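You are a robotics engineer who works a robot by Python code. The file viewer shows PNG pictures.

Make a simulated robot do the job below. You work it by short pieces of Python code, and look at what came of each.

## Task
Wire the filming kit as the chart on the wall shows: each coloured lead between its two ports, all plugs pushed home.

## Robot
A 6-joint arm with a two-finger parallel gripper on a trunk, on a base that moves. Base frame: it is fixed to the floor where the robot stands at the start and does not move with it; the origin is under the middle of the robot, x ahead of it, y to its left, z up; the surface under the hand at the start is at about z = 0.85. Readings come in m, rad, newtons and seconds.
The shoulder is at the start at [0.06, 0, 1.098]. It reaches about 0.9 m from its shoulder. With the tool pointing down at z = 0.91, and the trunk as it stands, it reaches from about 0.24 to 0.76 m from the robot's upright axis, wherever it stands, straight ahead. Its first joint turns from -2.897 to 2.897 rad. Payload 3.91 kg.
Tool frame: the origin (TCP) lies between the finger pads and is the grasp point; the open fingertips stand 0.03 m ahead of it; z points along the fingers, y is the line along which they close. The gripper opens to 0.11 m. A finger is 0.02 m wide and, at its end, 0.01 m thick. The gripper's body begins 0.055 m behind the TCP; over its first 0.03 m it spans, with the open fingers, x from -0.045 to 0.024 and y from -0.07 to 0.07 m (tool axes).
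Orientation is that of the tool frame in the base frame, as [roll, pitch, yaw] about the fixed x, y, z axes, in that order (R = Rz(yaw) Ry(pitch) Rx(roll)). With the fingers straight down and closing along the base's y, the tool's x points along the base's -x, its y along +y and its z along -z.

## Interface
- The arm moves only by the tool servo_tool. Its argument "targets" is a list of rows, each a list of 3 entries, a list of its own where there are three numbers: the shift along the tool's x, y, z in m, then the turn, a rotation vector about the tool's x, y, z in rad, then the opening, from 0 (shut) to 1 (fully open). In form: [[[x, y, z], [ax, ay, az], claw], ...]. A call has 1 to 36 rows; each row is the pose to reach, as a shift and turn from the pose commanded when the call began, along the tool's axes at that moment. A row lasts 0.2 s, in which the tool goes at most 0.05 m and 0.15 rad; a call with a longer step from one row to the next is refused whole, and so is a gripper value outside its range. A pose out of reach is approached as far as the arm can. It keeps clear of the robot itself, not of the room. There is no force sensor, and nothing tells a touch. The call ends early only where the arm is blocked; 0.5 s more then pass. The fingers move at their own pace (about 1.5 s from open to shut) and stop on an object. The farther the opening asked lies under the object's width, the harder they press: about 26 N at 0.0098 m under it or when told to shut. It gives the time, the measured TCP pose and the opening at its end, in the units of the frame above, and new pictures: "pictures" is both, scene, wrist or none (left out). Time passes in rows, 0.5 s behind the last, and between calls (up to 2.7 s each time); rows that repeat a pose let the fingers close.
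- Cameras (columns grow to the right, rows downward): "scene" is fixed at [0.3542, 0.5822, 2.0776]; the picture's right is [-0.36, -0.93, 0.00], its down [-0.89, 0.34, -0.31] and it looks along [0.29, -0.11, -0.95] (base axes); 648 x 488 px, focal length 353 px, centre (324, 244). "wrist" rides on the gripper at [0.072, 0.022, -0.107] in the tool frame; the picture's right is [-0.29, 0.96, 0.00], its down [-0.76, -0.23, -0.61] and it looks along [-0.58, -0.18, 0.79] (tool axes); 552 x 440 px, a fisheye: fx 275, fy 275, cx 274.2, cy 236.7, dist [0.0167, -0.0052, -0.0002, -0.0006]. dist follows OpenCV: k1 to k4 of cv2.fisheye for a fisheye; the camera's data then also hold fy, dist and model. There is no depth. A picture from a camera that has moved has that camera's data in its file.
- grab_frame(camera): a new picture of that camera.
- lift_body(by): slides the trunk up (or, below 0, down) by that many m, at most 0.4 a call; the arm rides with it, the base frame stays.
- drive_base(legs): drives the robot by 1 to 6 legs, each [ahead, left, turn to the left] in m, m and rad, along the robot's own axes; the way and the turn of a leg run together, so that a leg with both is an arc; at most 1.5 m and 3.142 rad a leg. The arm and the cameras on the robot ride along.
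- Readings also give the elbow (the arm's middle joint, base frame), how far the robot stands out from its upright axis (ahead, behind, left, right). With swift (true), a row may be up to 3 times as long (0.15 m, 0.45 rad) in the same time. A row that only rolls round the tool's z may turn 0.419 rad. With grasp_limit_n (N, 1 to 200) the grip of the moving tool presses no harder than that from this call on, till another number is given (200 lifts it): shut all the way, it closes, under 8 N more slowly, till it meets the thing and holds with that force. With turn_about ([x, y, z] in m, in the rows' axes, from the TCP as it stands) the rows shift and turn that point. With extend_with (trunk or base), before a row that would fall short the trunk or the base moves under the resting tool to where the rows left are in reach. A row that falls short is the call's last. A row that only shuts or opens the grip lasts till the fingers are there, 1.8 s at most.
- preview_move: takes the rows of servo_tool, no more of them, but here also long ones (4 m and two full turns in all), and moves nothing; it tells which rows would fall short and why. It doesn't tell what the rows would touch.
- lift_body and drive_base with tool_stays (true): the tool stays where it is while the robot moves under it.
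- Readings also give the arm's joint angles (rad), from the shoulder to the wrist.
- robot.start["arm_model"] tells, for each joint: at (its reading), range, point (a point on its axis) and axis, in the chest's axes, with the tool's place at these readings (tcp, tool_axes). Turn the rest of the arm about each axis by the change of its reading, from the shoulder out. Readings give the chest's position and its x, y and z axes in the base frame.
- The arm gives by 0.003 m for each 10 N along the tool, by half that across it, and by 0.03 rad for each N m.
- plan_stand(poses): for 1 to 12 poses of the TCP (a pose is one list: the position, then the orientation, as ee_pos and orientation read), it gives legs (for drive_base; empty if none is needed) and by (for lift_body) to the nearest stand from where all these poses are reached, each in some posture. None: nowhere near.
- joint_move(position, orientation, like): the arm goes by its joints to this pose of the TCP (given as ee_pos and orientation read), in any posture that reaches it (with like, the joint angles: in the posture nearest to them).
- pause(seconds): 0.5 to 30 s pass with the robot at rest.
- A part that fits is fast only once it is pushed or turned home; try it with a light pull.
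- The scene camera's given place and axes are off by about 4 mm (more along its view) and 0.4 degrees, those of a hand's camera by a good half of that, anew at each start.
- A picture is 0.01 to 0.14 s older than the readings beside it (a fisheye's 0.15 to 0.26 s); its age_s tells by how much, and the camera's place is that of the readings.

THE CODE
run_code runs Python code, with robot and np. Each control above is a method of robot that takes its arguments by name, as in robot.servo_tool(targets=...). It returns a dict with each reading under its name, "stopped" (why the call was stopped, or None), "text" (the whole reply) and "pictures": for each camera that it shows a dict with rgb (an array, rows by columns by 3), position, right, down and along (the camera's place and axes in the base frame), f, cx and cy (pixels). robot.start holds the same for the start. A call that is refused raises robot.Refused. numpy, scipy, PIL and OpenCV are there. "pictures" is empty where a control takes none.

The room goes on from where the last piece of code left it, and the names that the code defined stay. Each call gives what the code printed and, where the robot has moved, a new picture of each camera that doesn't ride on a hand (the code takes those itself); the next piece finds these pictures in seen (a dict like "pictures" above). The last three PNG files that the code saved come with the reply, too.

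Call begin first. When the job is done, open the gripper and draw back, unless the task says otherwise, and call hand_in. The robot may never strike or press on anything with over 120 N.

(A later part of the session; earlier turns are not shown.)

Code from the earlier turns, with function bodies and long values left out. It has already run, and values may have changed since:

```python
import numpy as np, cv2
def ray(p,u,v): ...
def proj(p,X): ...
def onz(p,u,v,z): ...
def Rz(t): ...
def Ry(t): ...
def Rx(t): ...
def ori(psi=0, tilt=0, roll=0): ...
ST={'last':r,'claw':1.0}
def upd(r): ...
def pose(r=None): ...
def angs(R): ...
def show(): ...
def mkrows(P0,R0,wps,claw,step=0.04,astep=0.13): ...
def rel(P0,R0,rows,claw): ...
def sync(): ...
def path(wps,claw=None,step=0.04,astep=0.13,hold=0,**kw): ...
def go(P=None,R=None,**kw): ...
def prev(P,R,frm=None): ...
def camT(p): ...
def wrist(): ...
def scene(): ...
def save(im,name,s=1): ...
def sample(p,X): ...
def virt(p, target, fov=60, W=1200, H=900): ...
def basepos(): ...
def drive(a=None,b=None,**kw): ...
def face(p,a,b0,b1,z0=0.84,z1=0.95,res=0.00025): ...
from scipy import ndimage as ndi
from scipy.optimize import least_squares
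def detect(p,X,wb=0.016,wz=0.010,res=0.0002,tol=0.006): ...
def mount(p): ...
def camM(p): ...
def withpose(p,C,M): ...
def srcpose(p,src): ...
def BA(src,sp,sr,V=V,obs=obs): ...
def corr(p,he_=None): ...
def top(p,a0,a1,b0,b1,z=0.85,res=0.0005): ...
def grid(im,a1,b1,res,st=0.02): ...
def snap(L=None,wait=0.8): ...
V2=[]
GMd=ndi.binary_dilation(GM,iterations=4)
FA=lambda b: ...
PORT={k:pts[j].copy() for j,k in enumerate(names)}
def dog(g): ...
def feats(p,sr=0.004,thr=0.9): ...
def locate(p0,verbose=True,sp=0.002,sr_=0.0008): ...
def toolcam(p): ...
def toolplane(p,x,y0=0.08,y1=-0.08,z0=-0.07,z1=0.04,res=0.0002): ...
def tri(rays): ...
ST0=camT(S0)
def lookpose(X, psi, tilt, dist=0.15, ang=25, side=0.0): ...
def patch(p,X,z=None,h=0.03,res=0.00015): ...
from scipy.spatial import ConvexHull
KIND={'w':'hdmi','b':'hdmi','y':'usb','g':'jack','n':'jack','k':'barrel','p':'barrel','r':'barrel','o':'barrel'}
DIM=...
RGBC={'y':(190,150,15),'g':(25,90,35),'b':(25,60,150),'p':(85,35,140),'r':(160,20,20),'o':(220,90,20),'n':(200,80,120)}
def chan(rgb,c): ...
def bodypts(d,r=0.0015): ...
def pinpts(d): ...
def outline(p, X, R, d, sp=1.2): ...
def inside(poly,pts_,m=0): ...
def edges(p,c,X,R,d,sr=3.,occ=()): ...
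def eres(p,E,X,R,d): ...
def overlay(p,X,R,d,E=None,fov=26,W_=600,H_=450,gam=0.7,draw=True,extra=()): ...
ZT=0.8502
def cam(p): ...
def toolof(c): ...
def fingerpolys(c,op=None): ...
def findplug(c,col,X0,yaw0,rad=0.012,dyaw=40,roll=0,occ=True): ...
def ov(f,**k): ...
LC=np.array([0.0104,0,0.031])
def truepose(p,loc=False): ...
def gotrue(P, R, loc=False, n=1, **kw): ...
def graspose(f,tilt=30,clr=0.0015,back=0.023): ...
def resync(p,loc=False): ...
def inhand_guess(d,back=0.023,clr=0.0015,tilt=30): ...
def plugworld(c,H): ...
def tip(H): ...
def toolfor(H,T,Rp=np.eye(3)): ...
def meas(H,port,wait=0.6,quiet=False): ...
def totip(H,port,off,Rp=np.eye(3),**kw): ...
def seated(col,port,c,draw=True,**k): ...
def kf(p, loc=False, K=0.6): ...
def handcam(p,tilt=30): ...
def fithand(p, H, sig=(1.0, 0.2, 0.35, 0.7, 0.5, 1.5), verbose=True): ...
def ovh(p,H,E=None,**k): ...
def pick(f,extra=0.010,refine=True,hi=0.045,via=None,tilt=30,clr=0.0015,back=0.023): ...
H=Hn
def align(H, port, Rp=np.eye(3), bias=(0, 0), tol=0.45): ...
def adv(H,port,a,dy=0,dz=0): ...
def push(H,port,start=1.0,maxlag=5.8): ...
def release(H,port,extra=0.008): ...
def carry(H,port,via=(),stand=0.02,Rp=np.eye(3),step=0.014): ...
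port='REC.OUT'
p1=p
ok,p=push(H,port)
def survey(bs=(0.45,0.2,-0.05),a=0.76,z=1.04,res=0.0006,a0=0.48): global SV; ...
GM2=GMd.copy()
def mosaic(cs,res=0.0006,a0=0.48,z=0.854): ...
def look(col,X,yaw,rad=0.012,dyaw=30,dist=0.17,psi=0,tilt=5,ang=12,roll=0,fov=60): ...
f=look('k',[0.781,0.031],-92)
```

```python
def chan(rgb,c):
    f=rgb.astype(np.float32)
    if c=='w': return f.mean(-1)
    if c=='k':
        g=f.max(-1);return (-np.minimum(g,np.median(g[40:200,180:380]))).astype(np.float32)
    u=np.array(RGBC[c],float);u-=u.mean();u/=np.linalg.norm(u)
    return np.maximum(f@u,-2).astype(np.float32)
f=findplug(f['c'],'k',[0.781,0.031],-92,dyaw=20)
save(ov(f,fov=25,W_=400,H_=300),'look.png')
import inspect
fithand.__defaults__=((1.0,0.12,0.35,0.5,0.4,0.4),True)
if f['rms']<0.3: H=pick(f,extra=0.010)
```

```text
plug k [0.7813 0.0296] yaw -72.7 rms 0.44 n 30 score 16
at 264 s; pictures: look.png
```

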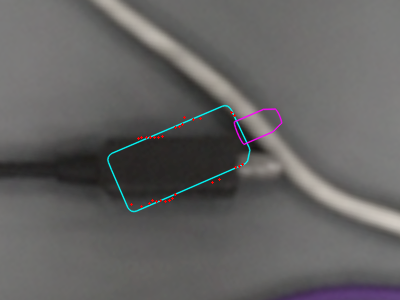

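```python
def findplug(c,col,X0,yaw0,rad=0.012,dyaw=40,roll=0,occ=True):
    d=DIM[KIND[col]];zc=ZT+(d['H'] if roll==0 else d['W'])/2;Rr=Rx(np.radians(roll));res=0.0004;h=0.04+rad
    X0=np.array([X0[0],X0[1],zc])
    aa=np.arange(h,-h,-res);B,A=np.meshgrid(aa,aa)
    uv=proj(c,X0+np.stack([A,B,0*A],-1)).astype(np.float32)
    g=cv2.GaussianBlur(cv2.remap(chan(c['rgb'],col),uv[...,0],uv[...,1],cv2.INTER_CUBIC,borderMode=cv2.BORDER_REPLICATE),(0,0),1.0)
    gy,gx=np.gradient(g);m=np.hypot(gx,gy)+(2.0 if col=='k' else 5);gx=(gx/m).astype(np.float32);gy=(gy/m).astype(np.float32)
    best=None;n=int(0.04/res)
    for yw in np.arange(yaw0-dyaw,yaw0+dyaw+1,3):
        Q=X0+bodypts(d)@(Rz(np.radians(yw))@Rr).T;C=c['position'];Q=C+(Q-C)*((zc-C[2])/(Q[:,2]-C[2]))[:,None]
        px=np.stack([n-(Q[:,1]-X0[1])/res,n-(Q[:,0]-X0[0])/res],1)
        m=np.zeros((2*n+1,2*n+1),np.uint8);cv2.fillConvexPoly(m,np.round(px[ConvexHull(px).vertices]*8).astype(np.int32),255,cv2.LINE_AA,3)
        ty,tx=np.gradient(cv2.GaussianBlur(m.astype(np.float32),(0,0),1.0));w=np.hypot(tx,ty).sum()
        s=(cv2.matchTemplate(gx,tx,cv2.TM_CCORR)+cv2.matchTemplate(gy,ty,cv2.TM_CCORR))/w;j,i=np.unravel_index(s.argmax(),s.shape)
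        if best is None or s[j,i]>best[0]: best=(s[j,i],X0[0]+aa[j+n],X0[1]+aa[i+n],np.radians(yw))
    x=np.array(best[1:]);un=lambda x:(np.array([x[0],x[1],zc]),Rz(x[2])@Rr,d)
    oc=fingerpolys(c) if occ else ()
    for sr in(2.5,2,1.5):
        E=edges(c,col,*un(x),sr,oc)
        s=least_squares(lambda x:eres(c,E,*un(x)),x,x_scale=[1e-3,1e-3,.01],loss='soft_l1',f_scale=0.2);x=s.x
    print('plug',col,x[:2],'yaw %.1f'%np.degrees(x[2]),'rms %.2f n %d score %.2f'%(s.fun.std(),len(s.fun),best[0]))
    return dict(X=un(x)[0],R=un(x)[1],yaw=np.degrees(x[2]),E=E,c=c,d=d,col=col,rms=s.fun.std())
f=findplug(f['c'],'k',[0.781,0.031],-92,dyaw=30)
save(ov(f,fov=25,W_=400,H_=300),'look.png')
if f['rms']<0.3 and abs(f['yaw']+92)<6: H=pick(f,extra=0.010)
```

```text
plug k [0.7805 0.0425] yaw -96.3 rms 0.33 n 63 score 0.46
at 264 s; pictures: look.png
```

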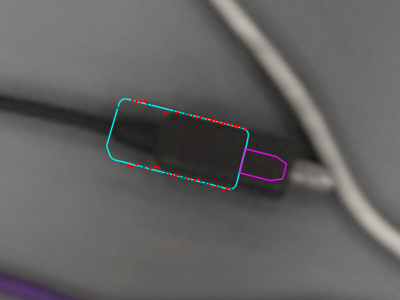

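```python
f=findplug(f['c'],'k',[0.7809,0.0308],-92,rad=0.002,dyaw=3)
def enh(im,lo=1,hi=90):
    a,b=np.percentile(im,[lo,hi]);return (255*np.clip((im.astype(float)-a)/(b-a),0,1)**0.6).astype(np.uint8)
q=virt(f['c'],f['X'],25,400,300)
save(np.hstack([ov(f,fov=25,W_=400,H_=300),enh(q['rgb'])]),'look.png')
```

```text
plug k [0.7805 0.0426] yaw -96.4 rms 0.31 n 62 score 0.46
at 264 s; pictures: look.png
```

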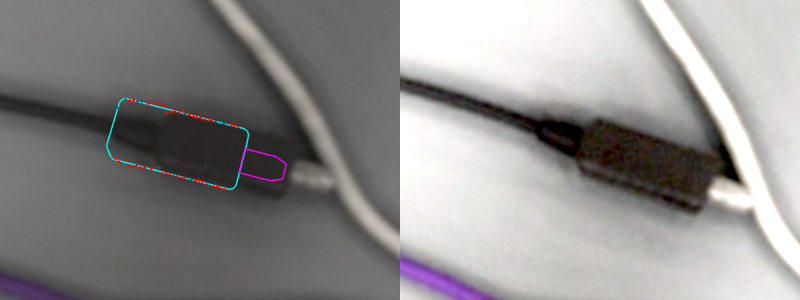

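```python
def edges(p,c,X,R,d,sr=3.,occ=()):
    ia,ib,t,N=outline(p,X,R,d);B=bodypts(d);Q=B[ia]*(1-t)+B[ib]*t;uv=proj(p,X+Q@R.T)
    rel_=np.array([[-d['L']/2-x,rr*np.cos(a),rr*np.sin(a)] for x,rr in((0,0.0038),(0.011,0.0026)) for a in np.linspace(0,6.28,10)])
    ok=~inside(proj(p,X+rel_@R.T),uv,1.2)
    front=np.dot(p['position']-X,R[:,0])>d['L']/2+0.01
    if c=='w' or front: ok&=~inside(proj(p,X+pinpts(d)@R.T),uv,1.0)
    for o in occ: ok&=~inside(o,uv,1.5)
    s=np.arange(-sr-1,sr+1.01,0.1)
    ch=chan(p['rgb'],c)
    pr=ndi.map_coordinates(ch,[uv[:,1:2]+N[:,1:2]*s,uv[:,0:1]+N[:,0:1]*s],order=3,mode='nearest')
    g=-ndi.gaussian_filter1d(pr,5,axis=1,order=1,mode='nearest')*10
    g[:,:8]=0;g[:,-8:]=0
    j=(g*np.exp(-(s/(1.6*sr))**2)).argmax(1);j=np.array([k-3+g[i,k-3:k+4].argmax() if 3<=k<len(s)-4 else k for i,k in enumerate(j)]);gm=g[np.arange(len(j)),j]
    ok&=(gm>2.0)&(np.abs(s[j])<sr)
    return dict(ia=ia[ok],ib=ib[ok],t=t[ok],N=N[ok],uv=(uv+N*s[j][:,None])[ok],w=np.clip(gm[ok]/10,0.3,1))
def findplug(c,col,X0,yaw0,rad=0.012,dyaw=40,roll=0,occ=True):
    d=DIM[KIND[col]];zc=ZT+(d['H'] if roll==0 else d['W'])/2;Rr=Rx(np.radians(roll));res=0.0004;h=0.04+rad
    X0=np.array([X0[0],X0[1],zc])
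    aa=np.arange(h,-h,-res);B,A=np.meshgrid(aa,aa)
    uv=proj(c,X0+np.stack([A,B,0*A],-1)).astype(np.float32)
    g=cv2.GaussianBlur(cv2.remap(chan(c['rgb'],col),uv[...,0],uv[...,1],cv2.INTER_CUBIC,borderMode=cv2.BORDER_REPLICATE),(0,0),1.0)
    gy,gx=np.gradient(g);m=np.hypot(gx,gy)+(2.0 if col=='k' else 5);gx=(gx/m).astype(np.float32);gy=(gy/m).astype(np.float32)
    best=None;n=int(0.04/res)
    for yw in np.arange(yaw0-dyaw,yaw0+dyaw+1,3):
        Q=X0+bodypts(d)@(Rz(np.radians(yw))@Rr).T;C=c['position'];Q=C+(Q-C)*((zc-C[2])/(Q[:,2]-C[2]))[:,None]
        px=np.stack([n-(Q[:,1]-X0[1])/res,n-(Q[:,0]-X0[0])/res],1)
        m=np.zeros((2*n+1,2*n+1),np.uint8);cv2.fillConvexPoly(m,np.round(px[ConvexHull(px).vertices]*8).astype(np.int32),255,cv2.LINE_AA,3)
        ty,tx=np.gradient(cv2.GaussianBlur(m.astype(np.float32),(0,0),1.0));w=np.hypot(tx,ty).sum()
        s=(cv2.matchTemplate(gx,tx,cv2.TM_CCORR)+cv2.matchTemplate(gy,ty,cv2.TM_CCORR))/w;j,i=np.unravel_index(s.argmax(),s.shape)
        if best is None or s[j,i]>best[0]: best=(s[j,i],X0[0]+aa[j+n],X0[1]+aa[i+n],np.radians(yw))
    x=np.array(best[1:]);x0=x.copy();un=lambda x:(np.array([x[0],x[1],zc]),Rz(x[2])@Rr,d)
    oc=fingerpolys(c) if occ else ()
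    for sr in(2.5,2,1.5):
        E=edges(c,col,*un(x),sr,oc)
        s=least_squares(lambda x:np.concatenate([eres(c,E,*un(x)),(x-x0)[:2]*300]),x,x_scale=[1e-3,1e-3,.01],loss='soft_l1',f_scale=0.2);x=s.x
    print('plug',col,x[:2],'yaw %.1f'%np.degrees(x[2]),'rms %.2f n %d score %.2f'%(s.fun.std(),len(s.fun),best[0]))
    return dict(X=un(x)[0],R=un(x)[1],yaw=np.degrees(x[2]),E=E,c=c,d=d,col=col,rms=s.fun.std())
f=findplug(f['c'],'k',[0.7809,0.0308],-92,rad=0.01,dyaw=20)
save(ov(f,fov=25,W_=400,H_=300),'look.png')
if f['rms']<0.3 and abs(f['yaw']+92)<6 and abs(f['X'][1]-0.031)<0.003: H=pick(f,extra=0.010)
```

```text
plug k [0.7793 0.0315] yaw -96.0 rms 0.19 n 72 score 0.47
plug k [0.7806 0.0328] yaw -96.9 rms 0.39 n 64 score 0.40
plug k [0.7802 0.0328] yaw -97.1 rms 0.47 n 62 score 0.32
grasp: open 0.0117 LC height mm 2.1 P-Pg [-0.4  1.1  0.7] [-1.2  1.2  0.6]
hand fit [-0.39 -0.02 -0.05 -0.04  0.02  0.14 -0.17] n 24 rms 0.18 tip shift [-0.39  0.04 -0.06]
at 275 s; pictures: scene, look.png, pick.png
```

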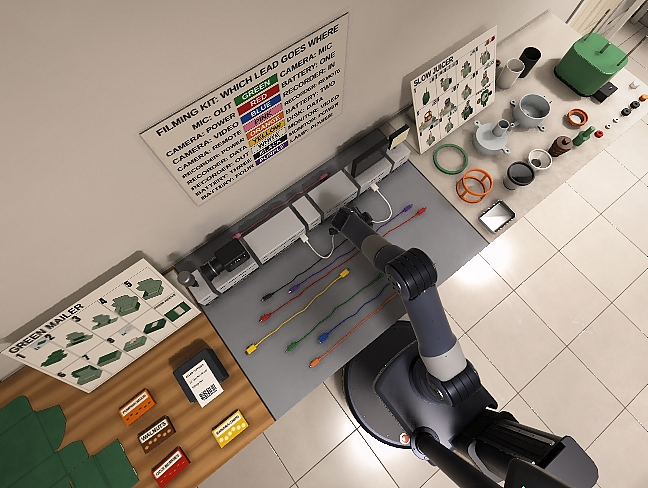

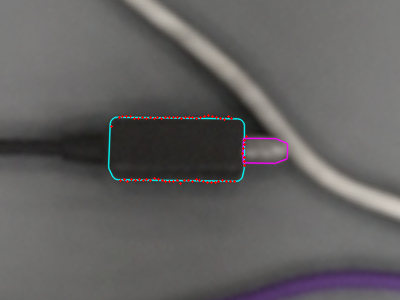

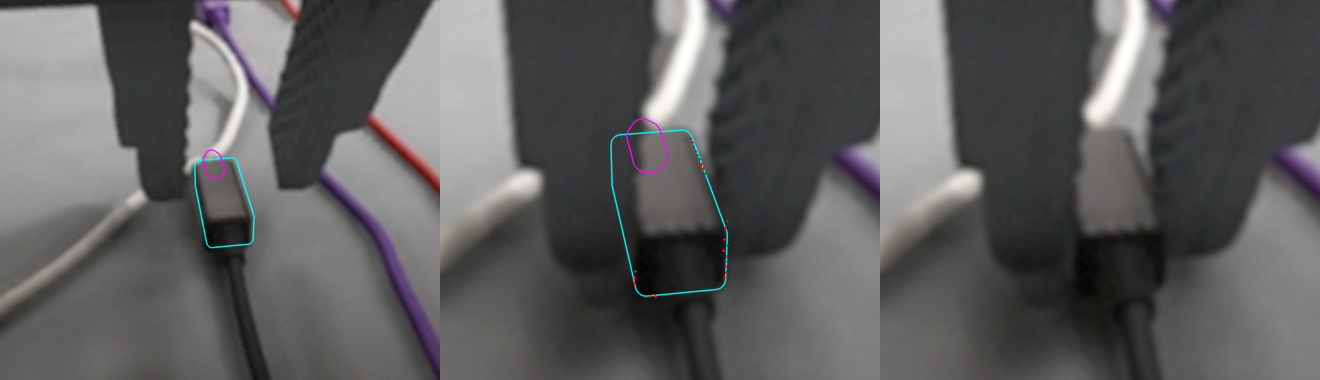

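```python
port='MON.POWER'
P0,R0=ST['cmd']
go(P0+[-0.004,0.004,0.002],step=0.005)
p,c=carry(H,port,[(np.array([0.755,0.0,0.93]),ori(-90,30)),(np.array([0.74,-0.09,0.935]),ori(-70,30)),(np.array([0.79,-0.11,0.935]),ori(-15,30))])
im0=ovh(p,H);H2=fithand(p,H)
p,c,e=align(H,port)
save(np.hstack([ovh(H['p0'],H),im0,ovh(p,H),ovh(p,H,draw=False)]),'v.png')
```

```text
loc n 17 rms 0.08 d mm [-0.73  0.02  1.19] mrad [-0.8  0.1 -0.3] sd [0.1  0.2  0.15]
hand fit [ 0.04  0.12 -0.13 -0.13 -0.11  0.12 -0.06] n 39 rms 0.24 tip shift [ 0.04  0.17 -0.08]
aligned after 7 tip [-1.57  0.09 -0.13] off [-0.68 -0.28  0.39] n 19 [-0.57 30.36  0.04]
at 294 s; pictures: scene, v.png
```

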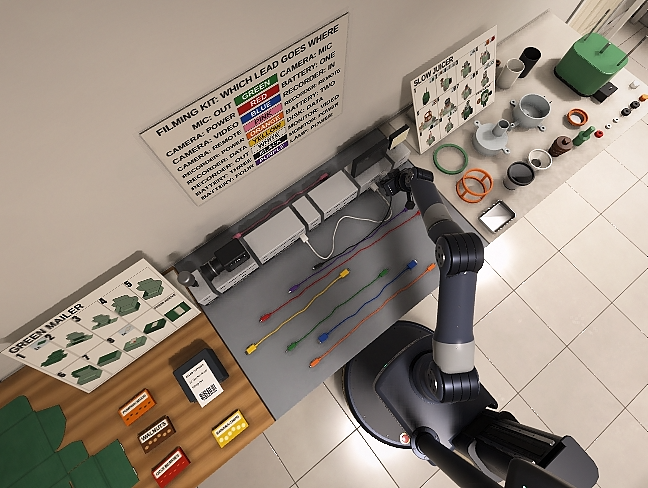

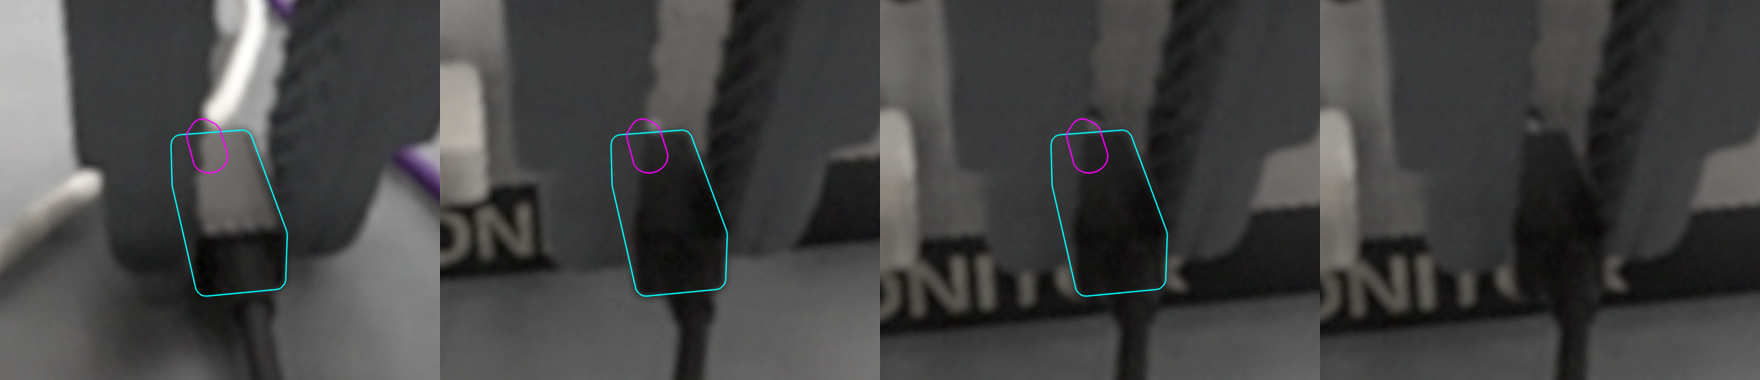

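```python
p1=p
ok,p=push(H,port)
H2=fithand(p,H,sig=(3,0.3,0.5,1,2,1))
save(np.hstack([ovh(p1,H),ovh(p,H,H2['E']),ovh(p,H,draw=False)]),'v.png')
```

```text
aim 1.0 tip [ 1.3   0.07 -0.32] lag -0.3 tilt 30.17 n 18
 aim 3.5 tip [ 2.68  0.08 -0.34] lag 0.8 tilt 30.00 n 18
 aim 6.0 tip [ 4.26  0.05 -0.32] lag 1.7 tilt 29.91 n 18
 aim 8.5 tip [ 5.36  0.07 -0.33] lag 3.1 tilt 29.66 n 18
 aim 11.0 tip [ 7.97  0.04 -0.36] lag 3.0 tilt 29.66 n 17
 aim 13.5 tip [10.03 -0.03 -0.39] lag 3.5 tilt 29.58 n 18
 aim 15.8 tip [10.04 -0.03 -0.41] lag 5.8 tilt 29.35 n 18
stop at 10.04 of 9.5 HOME
 aim 10.3 tip [10.04 -0.05 -0.33] lag 0.3 tilt 30.04 n 18
hand fit [ 0.35  0.1  -0.12 -0.33  0.38  0.74 -0.35] n 38 rms 0.20 tip shift [ 0.35  0.41 -0.28]
at 303 s; pictures: scene, v.png
```

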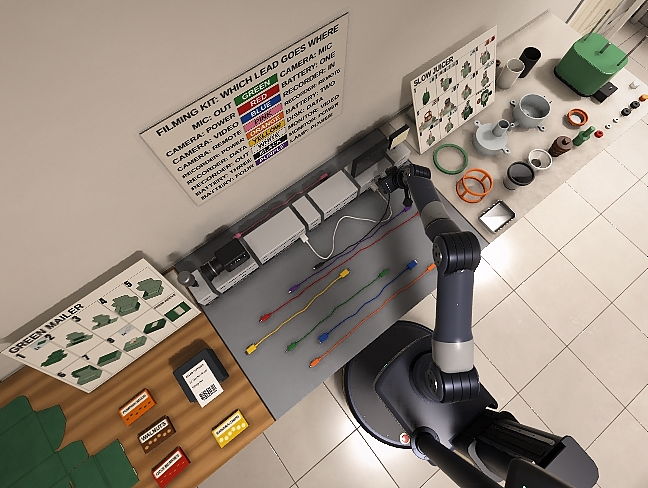

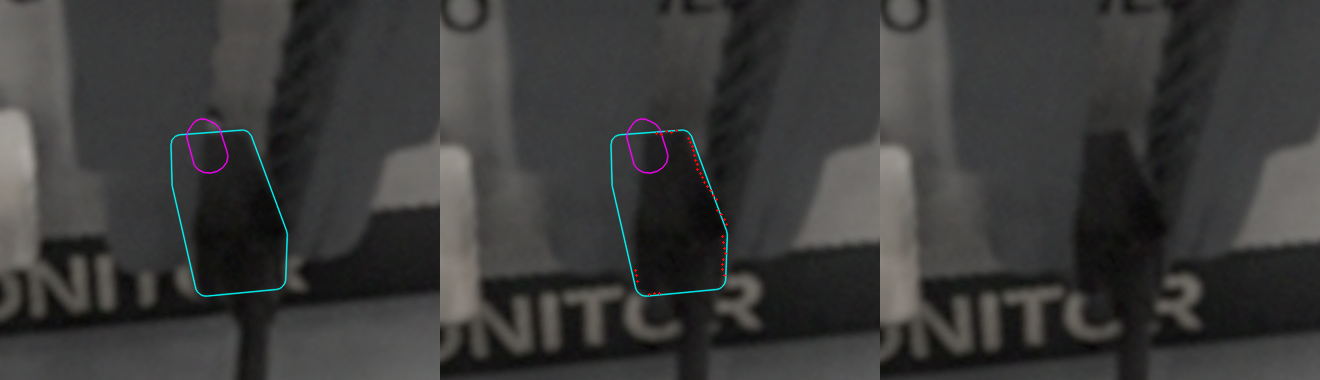

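```python
release(H,port)
def survey(bs=(0.45,0.2,-0.05),a=0.76,z=1.04,res=0.0007,a0=0.56):
    global SV
    SV=[]
    P0,R0=ST['cmd']
    if abs(P0[1]-bs[-1])<abs(P0[1]-bs[0]): bs=bs[::-1]
    go([min(P0[0],0.82),P0[1],max(P0[2],0.98)])
    for b in bs:
        go([a,b,z],ori(0,-3),claw=1.0);SV.append(kf(snap(wait=0.6),K=0.7))
    return mosaic(SV,res,a0)
survey();
```

```text
aim 8.6 tip [10.06 -0.06 -0.33] lag -1.4 tilt 30.20 n 18
 aim 14.5 tip [10.07 -0.04 -0.4 ] lag 4.5 tilt 29.58 n 18
 aim 10.2 tip [10.07 -0.09 -0.33] lag 0.2 tilt 30.14 n 18
held the pull final 10.07
at 317 s; pictures: scene, survey.png
```

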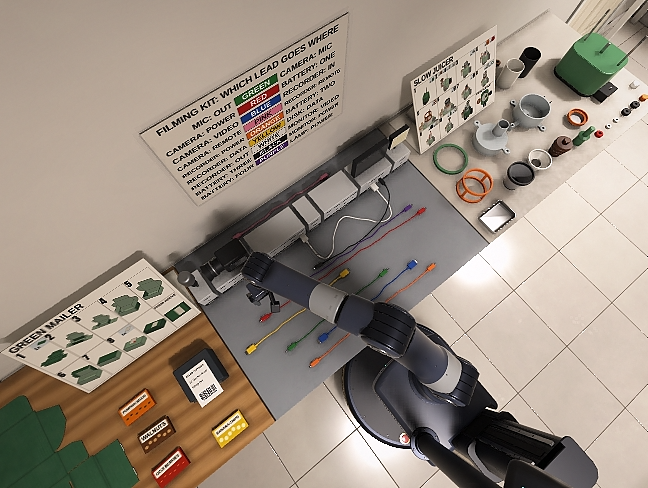

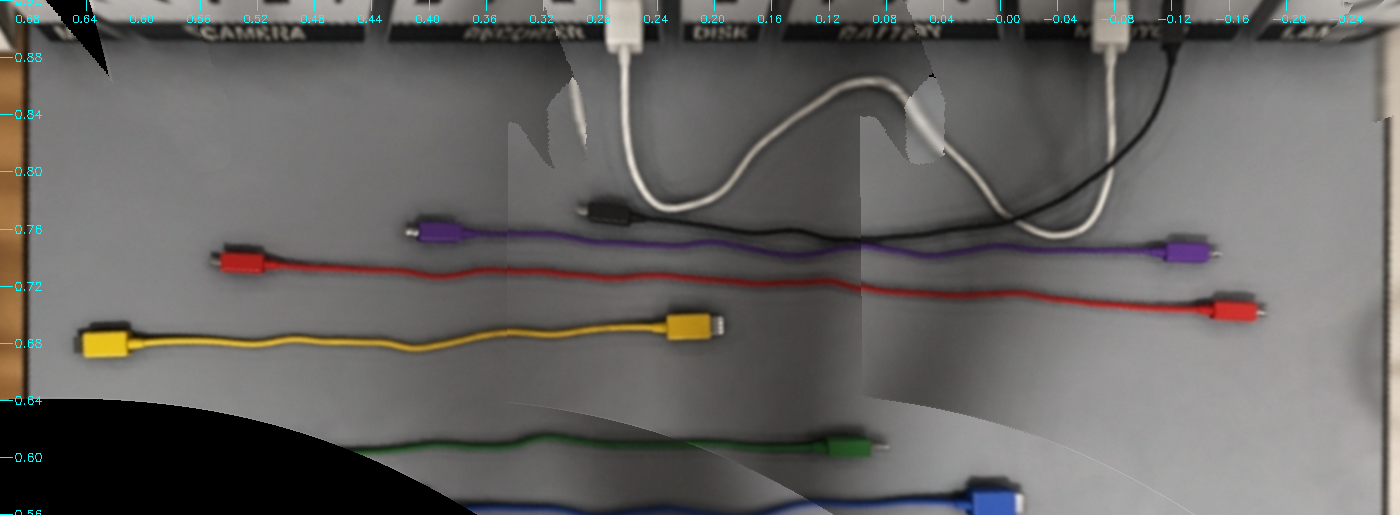

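```python
f=look('p',[0.743,-0.131],-90)
if f['rms']<0.25: H=pick(f,extra=0.012)
```

```text
plug p [ 0.7425 -0.1293] yaw -91.6 rms 0.20 n 75 score 0.44
plug p [ 0.7428 -0.1279] yaw -92.4 rms 0.23 n 73 score 0.33
plug p [ 0.7426 -0.1284] yaw -92.1 rms 0.20 n 72 score 0.32
grasp: open 0.012 LC height mm 1.1 P-Pg [ 0.6 -0.  -0.9] [ 0.9  0.3 -0.4]
hand fit [-0.28 -0.02  0.03 -0.04 -0.02  0.08  0.19] n 30 rms 0.11 tip shift [-0.28  0.01  0.04]
at 333 s; pictures: scene, look.png, pick.png
```

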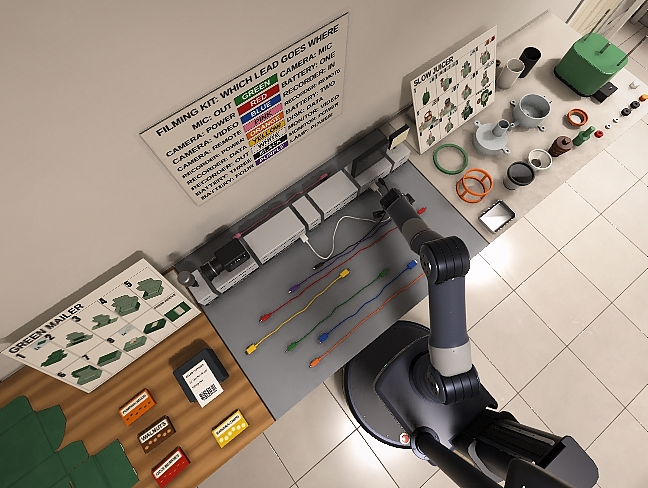

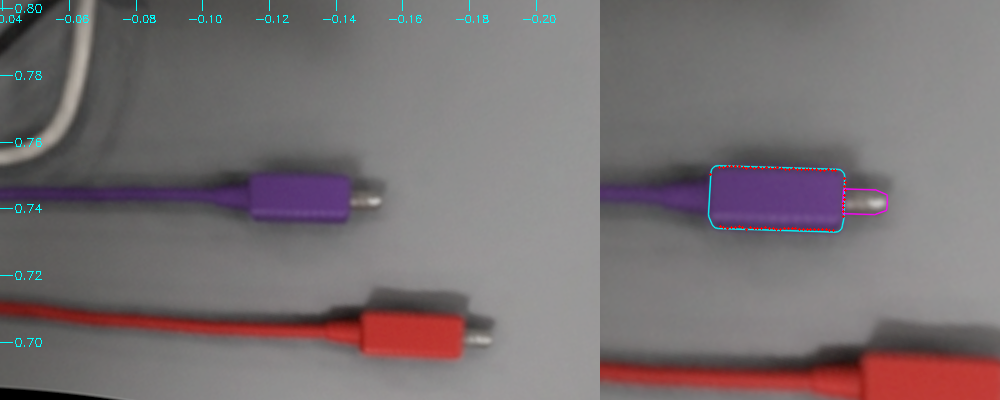

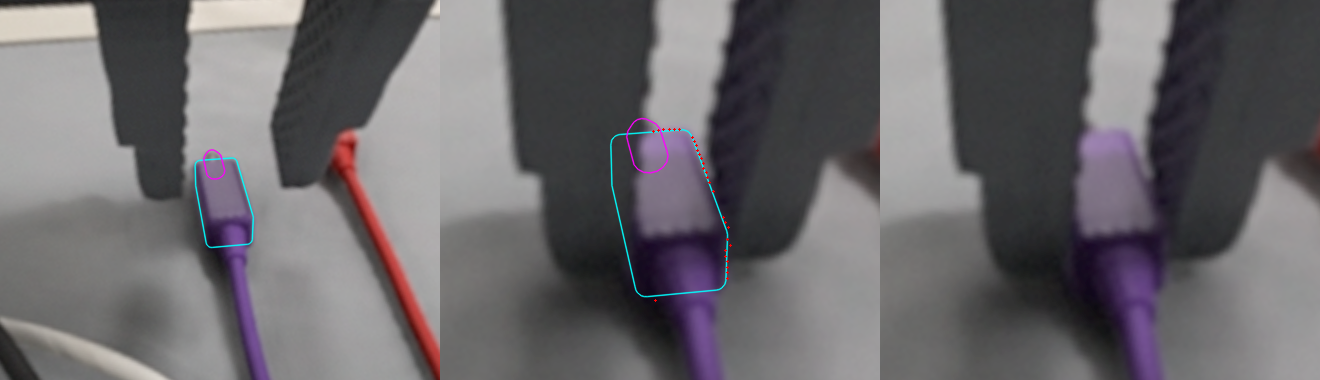

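```python
print('card BL',onz(ST0,1262/3-.33,462/3-.33,0.85),'card BR',onz(ST0,1488/3-.33,292/3-.33,0.85))
for z in(1.05,1.1,1.15): print(onz(ST0,1232/3-.33,243/3-.33,z))
print('ring',onz(ST0,1300/3,480/3,0.86),onz(ST0,1372/3,565/3,0.9))
port='LAMP.POWER'
print(prev(*toolfor(H,PORT[port]+[0.015,0,0])))
save(virt(corr(V2[-1]),[0.88,-0.27,0.92],90,900,600)['rgb'],'v.png')
```

```text
card BL [ 0.8916 -0.3267  0.85  ] card BR [ 0.901  -0.7668  0.85  ]
[ 1.0753 -0.3759  1.05  ]
[ 1.0476 -0.3355  1.1   ]
[ 1.02  -0.295  1.15 ]
ring [ 0.836  -0.3415  0.86  ] [ 0.6831 -0.3035  0.9   ]
every row is in reach
at 333 s; pictures: scene, v.png
```

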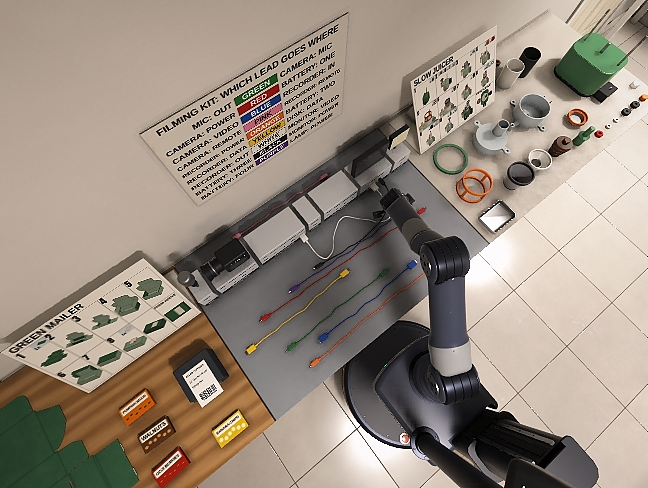

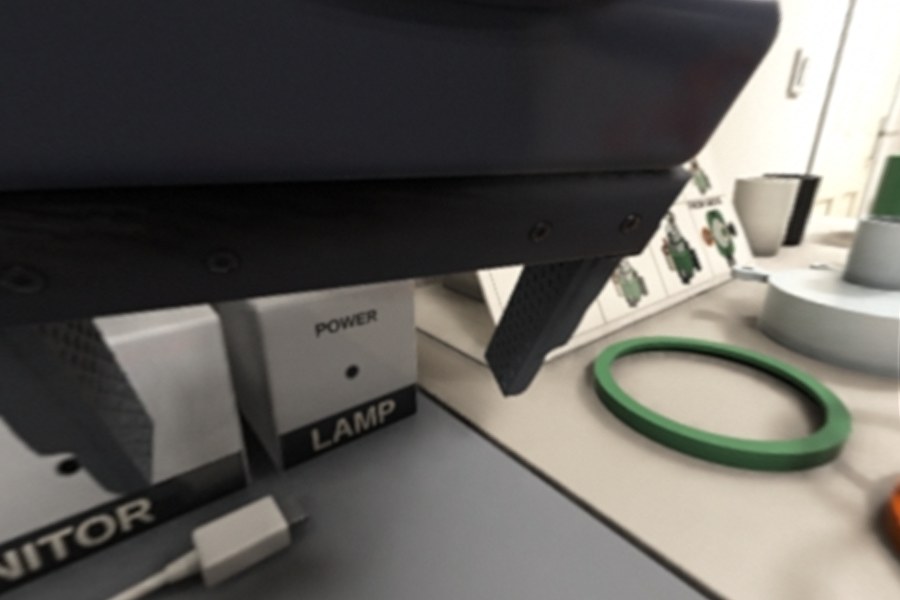

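```python
def plugin(H,port,via,bias=(0,0),Rp=np.eye(3),rel=True,moved=True):
    if moved: p,c=carry(H,port,via,Rp=Rp)
    else: p=snap()
    H2=fithand(p,H,sig=(2,0.15,0.35,0.6,1.5,0.5));sh=np.abs(tip(H2)-tip(H)).max()*1e3
    ims=[ovh(H['p0'],H),ovh(p,H,H2['E'])]
    if sh>1.0 or abs(p['open']-H['p0']['open'])>0.0008:
        print('plug moved in the grip?',p['open']);save(np.hstack(ims+[ovh(p,H,draw=False)]),'v.png');return False
    p,c,e=align(H,port,Rp,bias);ims.append(ovh(p,H,draw=False))
    ok,p=push(H,port)
    H2=fithand(p,H,sig=(3,0.3,0.35,1,2,1));ims.append(ovh(p,H,H2['E']))
    save(np.hstack(ims),'v.png')
    sh=np.abs(tip(H2)-tip(H)).max()*1e3
    if ok and rel and sh<1.2: release(H,port);print('released');return True
    print('still holding');return False
ok=plugin(H,port,[(np.array([0.725,-0.15,0.925]),ori(-85,30)),(np.array([0.73,-0.19,0.925]),ori(-60,30)),(np.array([0.79,-0.21,0.925]),ori(-15,30))])
if ok: survey();
```

```text
loc n 5 rms 0.04 d mm [-1.2   0.84  0.23] mrad [-0.  -0.   0.1] sd [0.32 0.24 0.21]
hand fit [-0.37  0.01 -0.01 -0.02 -0.29 -0.01  0.03] n 28 rms 0.11 tip shift [-0.37  0.    0.11]
aligned after 3 tip [-1.38  0.02 -0.09] off [ 0.53  0.7  -0.17] n 6 [ 0.23 29.91 -0.01]
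 aim 1.0 tip [0.31 0.11 0.13] lag 0.7 tilt 29.99 n 6
 aim 3.5 tip [2.44 0.16 0.18] lag 1.1 tilt 29.71 n 6
 aim 6.0 tip [3.64 0.16 0.14] lag 2.4 tilt 29.69 n 6
 aim 8.5 tip [4.39 0.11 0.25] lag 4.1 tilt 29.53 n 7
 aim 10.2 tip [5.24 0.11 0.27] lag 5.0 tilt 29.31 n 7
 aim 12.0 tip [7.99 0.12 0.25] lag 4.0 tilt 29.61 n 7
 aim 13.8 tip [9.22 0.11 0.18] lag 4.6 tilt 29.48 n 7
 aim 15.0 tip [9.4  0.11 0.18] lag 5.6 tilt 29.42 n 7
stop at 9.40 of 9.5 HOME
 aim 9.7 tip [9.37 0.12 0.25] lag 0.3 tilt 30.12 n 7
hand fit [-0.3   0.07  0.01 -0.19 -0.58  0.44  0.18] n 29 rms 0.15 tip shift [-0.3   0.26  0.25]
 aim 8.0 tip [9.37 0.12 0.22] lag -1.4 tilt 30.43 n 7
 aim 13.9 tip [9.39 0.15 0.33] lag 4.5 tilt 29.47 n 7
 aim 9.6 tip [9.45 0.13 0.13] lag 0.1 tilt 29.91 n 7
held the pull final 9.45
released
at 367 s; pictures: scene, v.png, survey.png
```

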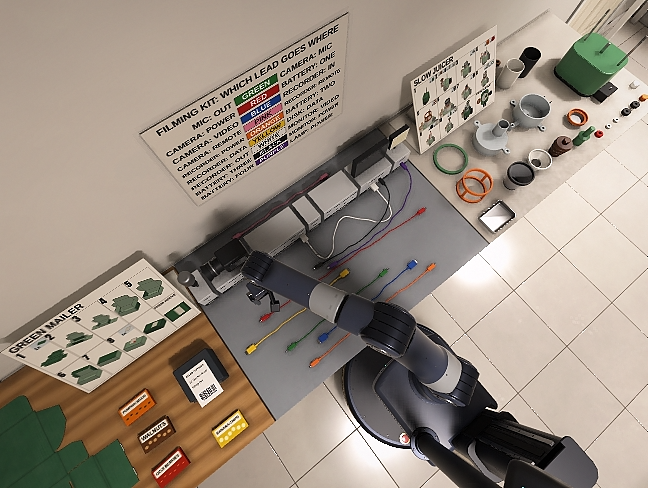

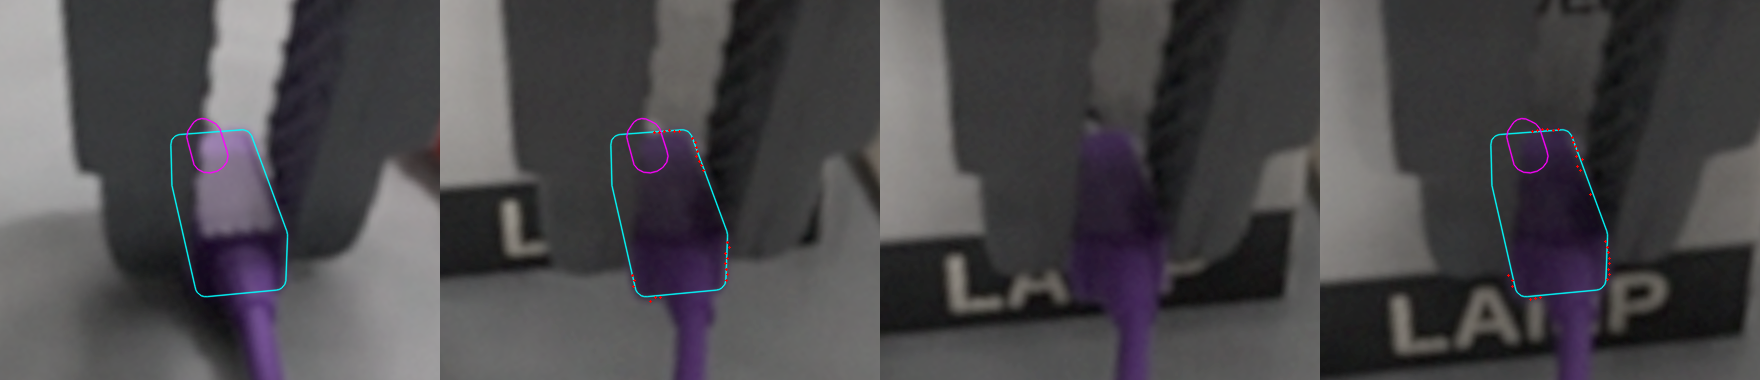

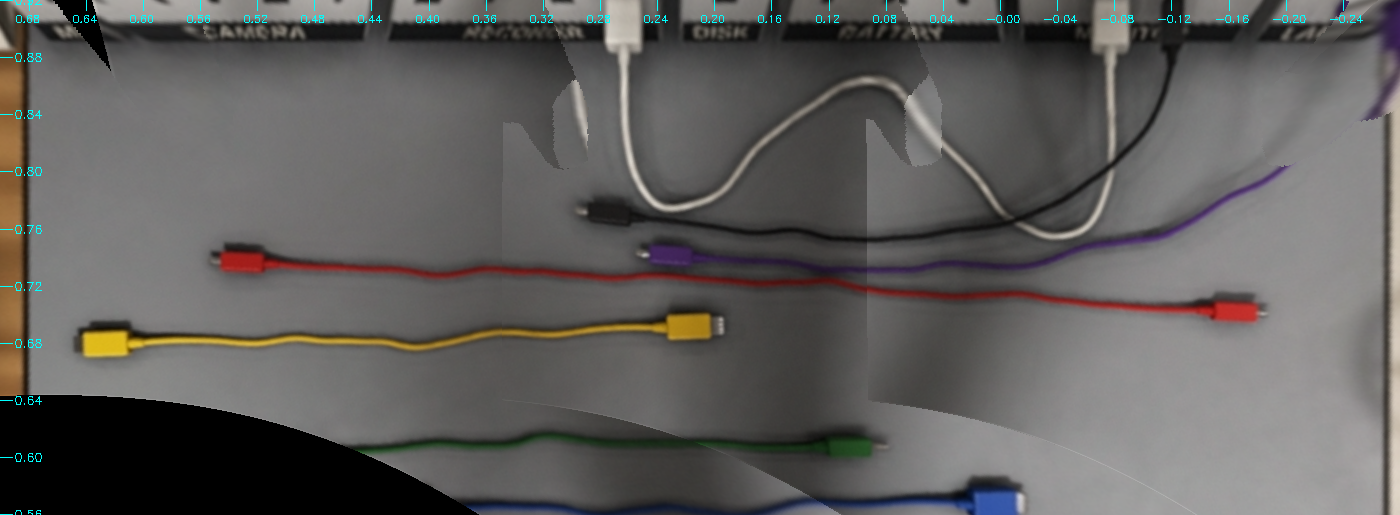

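```python
f=look('k',[0.771,0.272],83,rad=0.006,dyaw=12)
if f['rms']<0.3: H=pick(f,extra=0.009,refine=False)
```

```text
plug k [0.7746 0.2726] yaw 82.1 rms 0.55 n 74 score 0.55
at 370 s; pictures: scene, look.png
```

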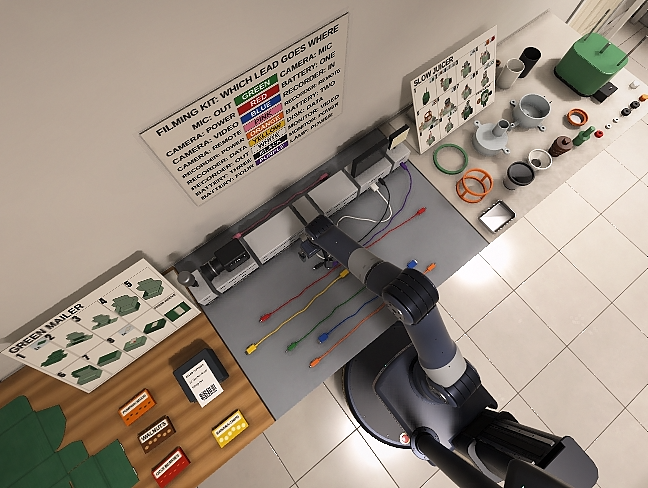

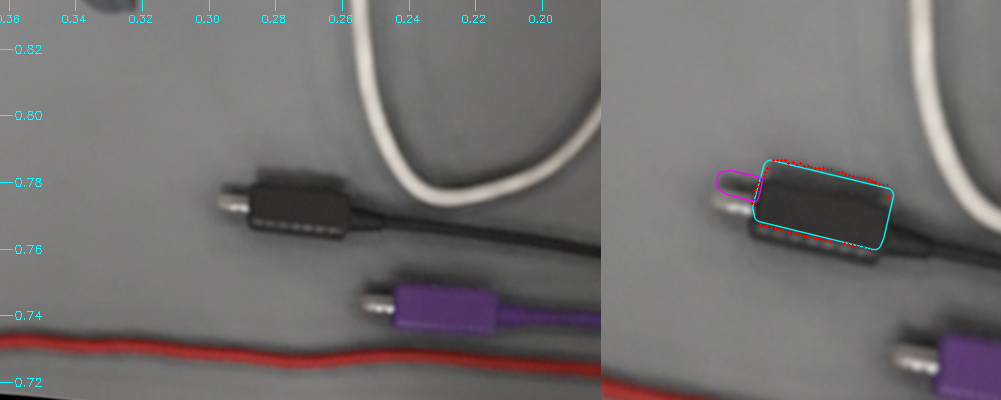

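```python
f=findplug(f['c'],'k',[0.7711,0.2726],83.5,rad=0.0006,dyaw=0)
save(ov(f,fov=25,W_=400,H_=300),'look.png')
if abs(f['X'][0]-0.7711)<0.0008 and abs(f['yaw']-83.5)<2.5: H=pick(f,extra=0.009,refine=False)
```

```text
plug k [0.7703 0.2732] yaw 83.0 rms 0.26 n 64 score 0.49
at 370 s; pictures: look.png
```

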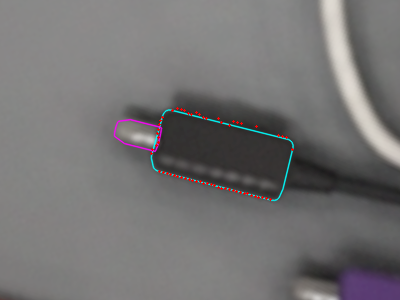

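```python
f['X'][0]-=0.0002
H=pick(f,extra=0.009,refine=False,hi=0.05)
```

```text
grasp: open 0.0117 LC height mm 1.1 P-Pg [ 0.3  0.5 -0. ] [ 0.1  0.1 -0.4]
hand fit [-1.74  0.12 -0.62 -0.3  -0.26  0.24 -0.2 ] n 43 rms 0.23 tip shift [-1.74  0.22 -0.52]
at 380 s; pictures: scene, pick.png
```

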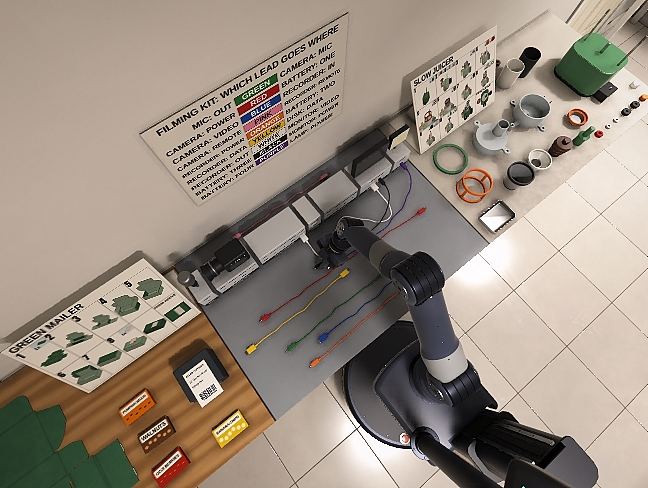

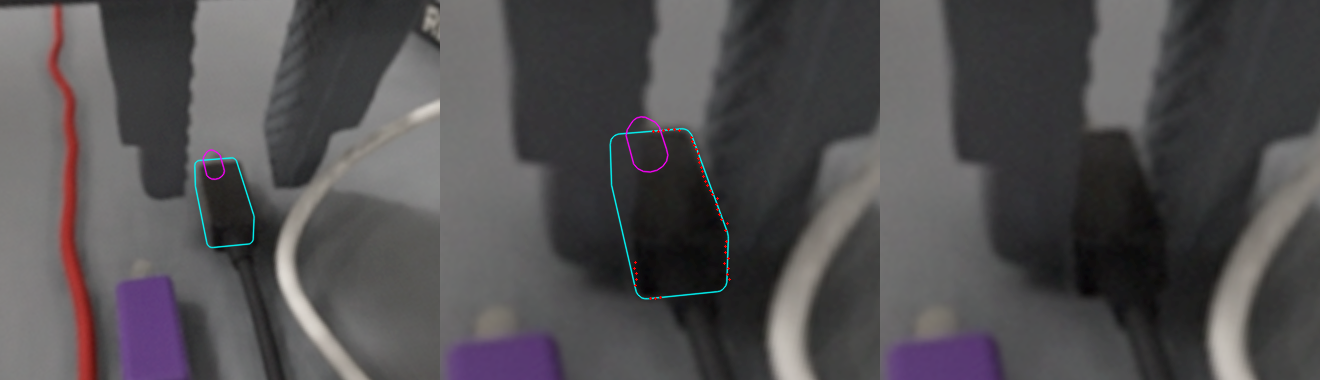

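```python
H['X']=H['X']+H['R']@np.array([-0.0003,-0.0001,0.00015])
port='BAT.THREE'
ok=plugin(H,port,[(np.array([0.762,0.23,0.93]),ori(78,30)),(np.array([0.775,0.14,0.93]),ori(45,30)),(np.array([0.80,0.075,0.928]),ori(10,30))])
if ok: survey();
```

```text
loc n 12 rms 0.07 d mm [-0.28 -1.71 -0.15] mrad [ 0.2 -0.2  0.6] sd [0.13 0.17 0.15]
hand fit [ 0.25  0.15 -0.11 -0.13 -0.55  0.83 -0.24] n 43 rms 0.18 tip shift [0.24 0.5  0.12]
aligned after 4 tip [-1.23  0.41  0.26] off [-0.   -0.53 -0.27] n 18 [ 0.08 29.78  0.36]
 aim 1.0 tip [ 1.11 -0.08  0.2 ] lag -0.1 tilt 29.52 n 18
 aim 3.5 tip [ 2.84 -0.09  0.2 ] lag 0.7 tilt 29.39 n 18
 aim 6.0 tip [ 3.91 -0.09  0.19] lag 2.1 tilt 29.14 n 17
 aim 8.5 tip [ 4.85 -0.06  0.18] lag 3.7 tilt 29.07 n 17
 aim 10.6 tip [ 7.6  -0.06  0.14] lag 3.0 tilt 29.15 n 19
 aim 13.1 tip [ 9.09 -0.06  0.12] lag 4.1 tilt 29.19 n 19
 aim 14.9 tip [ 9.1  -0.05  0.11] lag 5.8 tilt 29.07 n 19
stop at 9.10 of 9.5 HOME
 aim 9.4 tip [ 9.1  -0.04  0.16] lag 0.3 tilt 29.55 n 19
hand fit [-0.08  0.7  -0.03  0.24  1.42  0.25  0.48] n 35 rms 0.27 tip shift [-0.08  0.81 -0.62]
 aim 7.7 tip [ 9.1  -0.03  0.19] lag -1.4 tilt 29.95 n 19
 aim 13.6 tip [ 9.11 -0.04  0.12] lag 4.5 tilt 29.18 n 19
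 aim 9.3 tip [ 9.1  -0.02  0.16] lag 0.2 tilt 29.69 n 19
held the pull final 9.1
released
at 415 s; pictures: scene, v.png, survey.png
```

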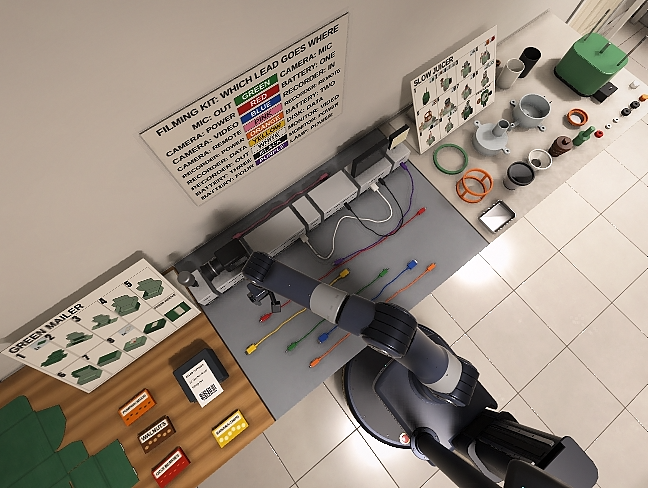

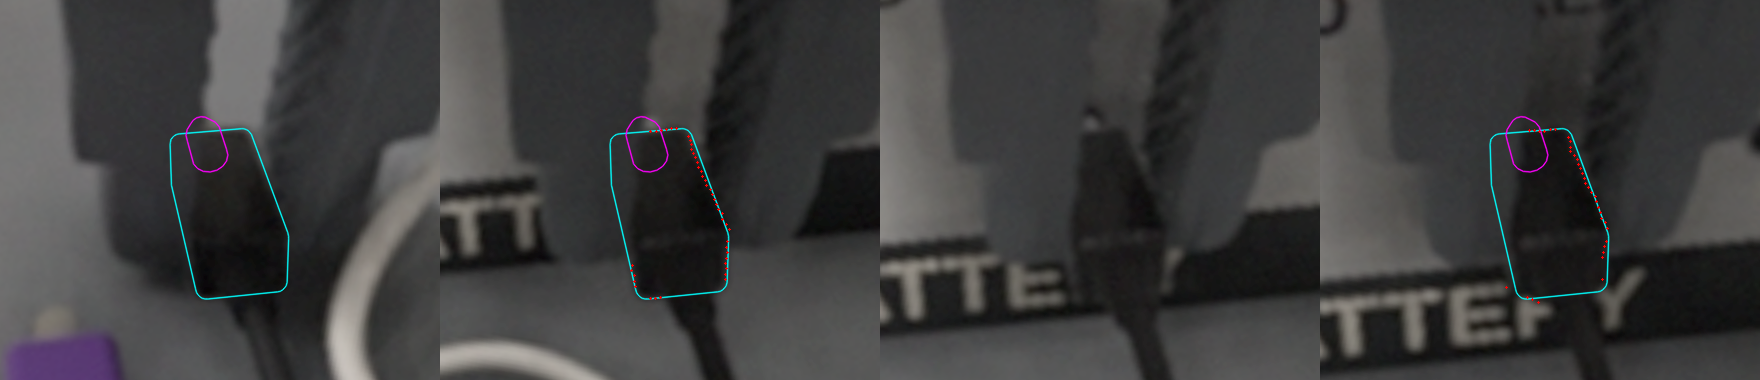

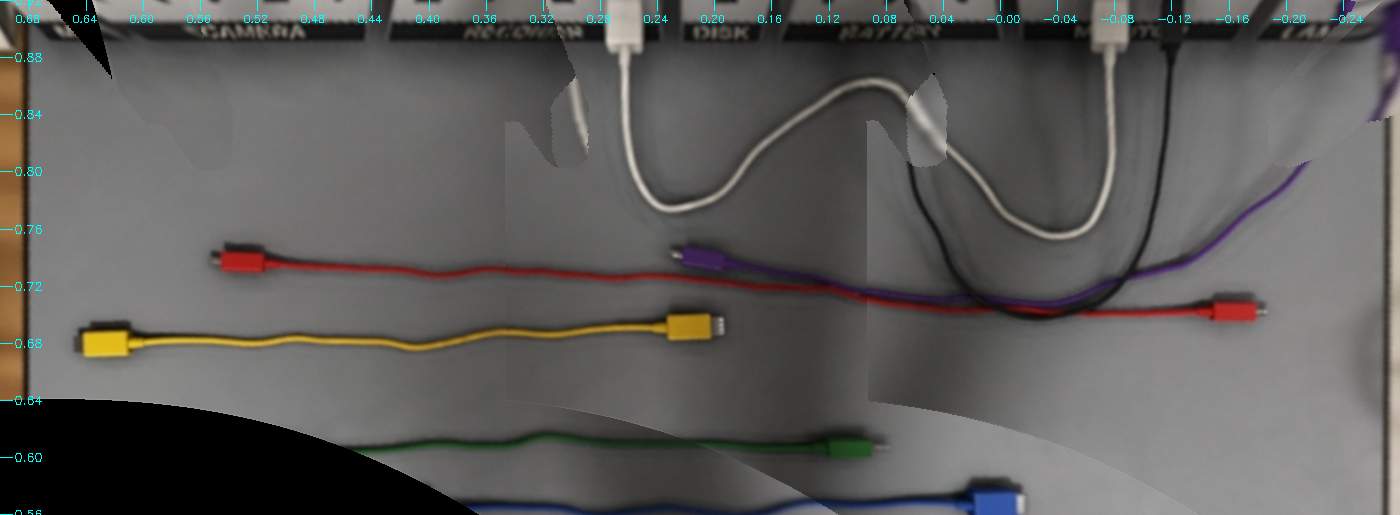

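```python
def hook(Q,dist,psi=0,gap=0.008,clr=0.0012,tilt=30):
    R=ori(psi,tilt);u=Rz(np.radians(psi))[:,0]
    Ph=np.array([Q[0],Q[1],ZT+clr])+u*gap-R@LC
    P0,R0=ST['cmd']
    path([(P0+[0,0,max(0,0.95-P0[2])],R0),(Ph+[0,0,0.06],R)],claw=0.0,hold=2);kf(snap(wait=0.6),K=1)
    go(Ph+[0,0,0.012],R,step=0.015);kf(snap(wait=0.6),K=0.6)
    Pe=Ph-u*(gap-0.003+dist)
    path([(Ph,R),(Pe,R),(Pe+u*0.004,R),(Pe+u*0.004+[0,0,0.02],R),(Pe+u*0.004+[0,0,0.04],R)],step=0.008)
hook([0.7265,0.25],0.014)
f=look('p',[0.739,0.207],80)
```

```text
plug p [0.739  0.2079] yaw 80.3 rms 0.20 n 75 score 0.41
at 426 s; pictures: scene, look.png
```

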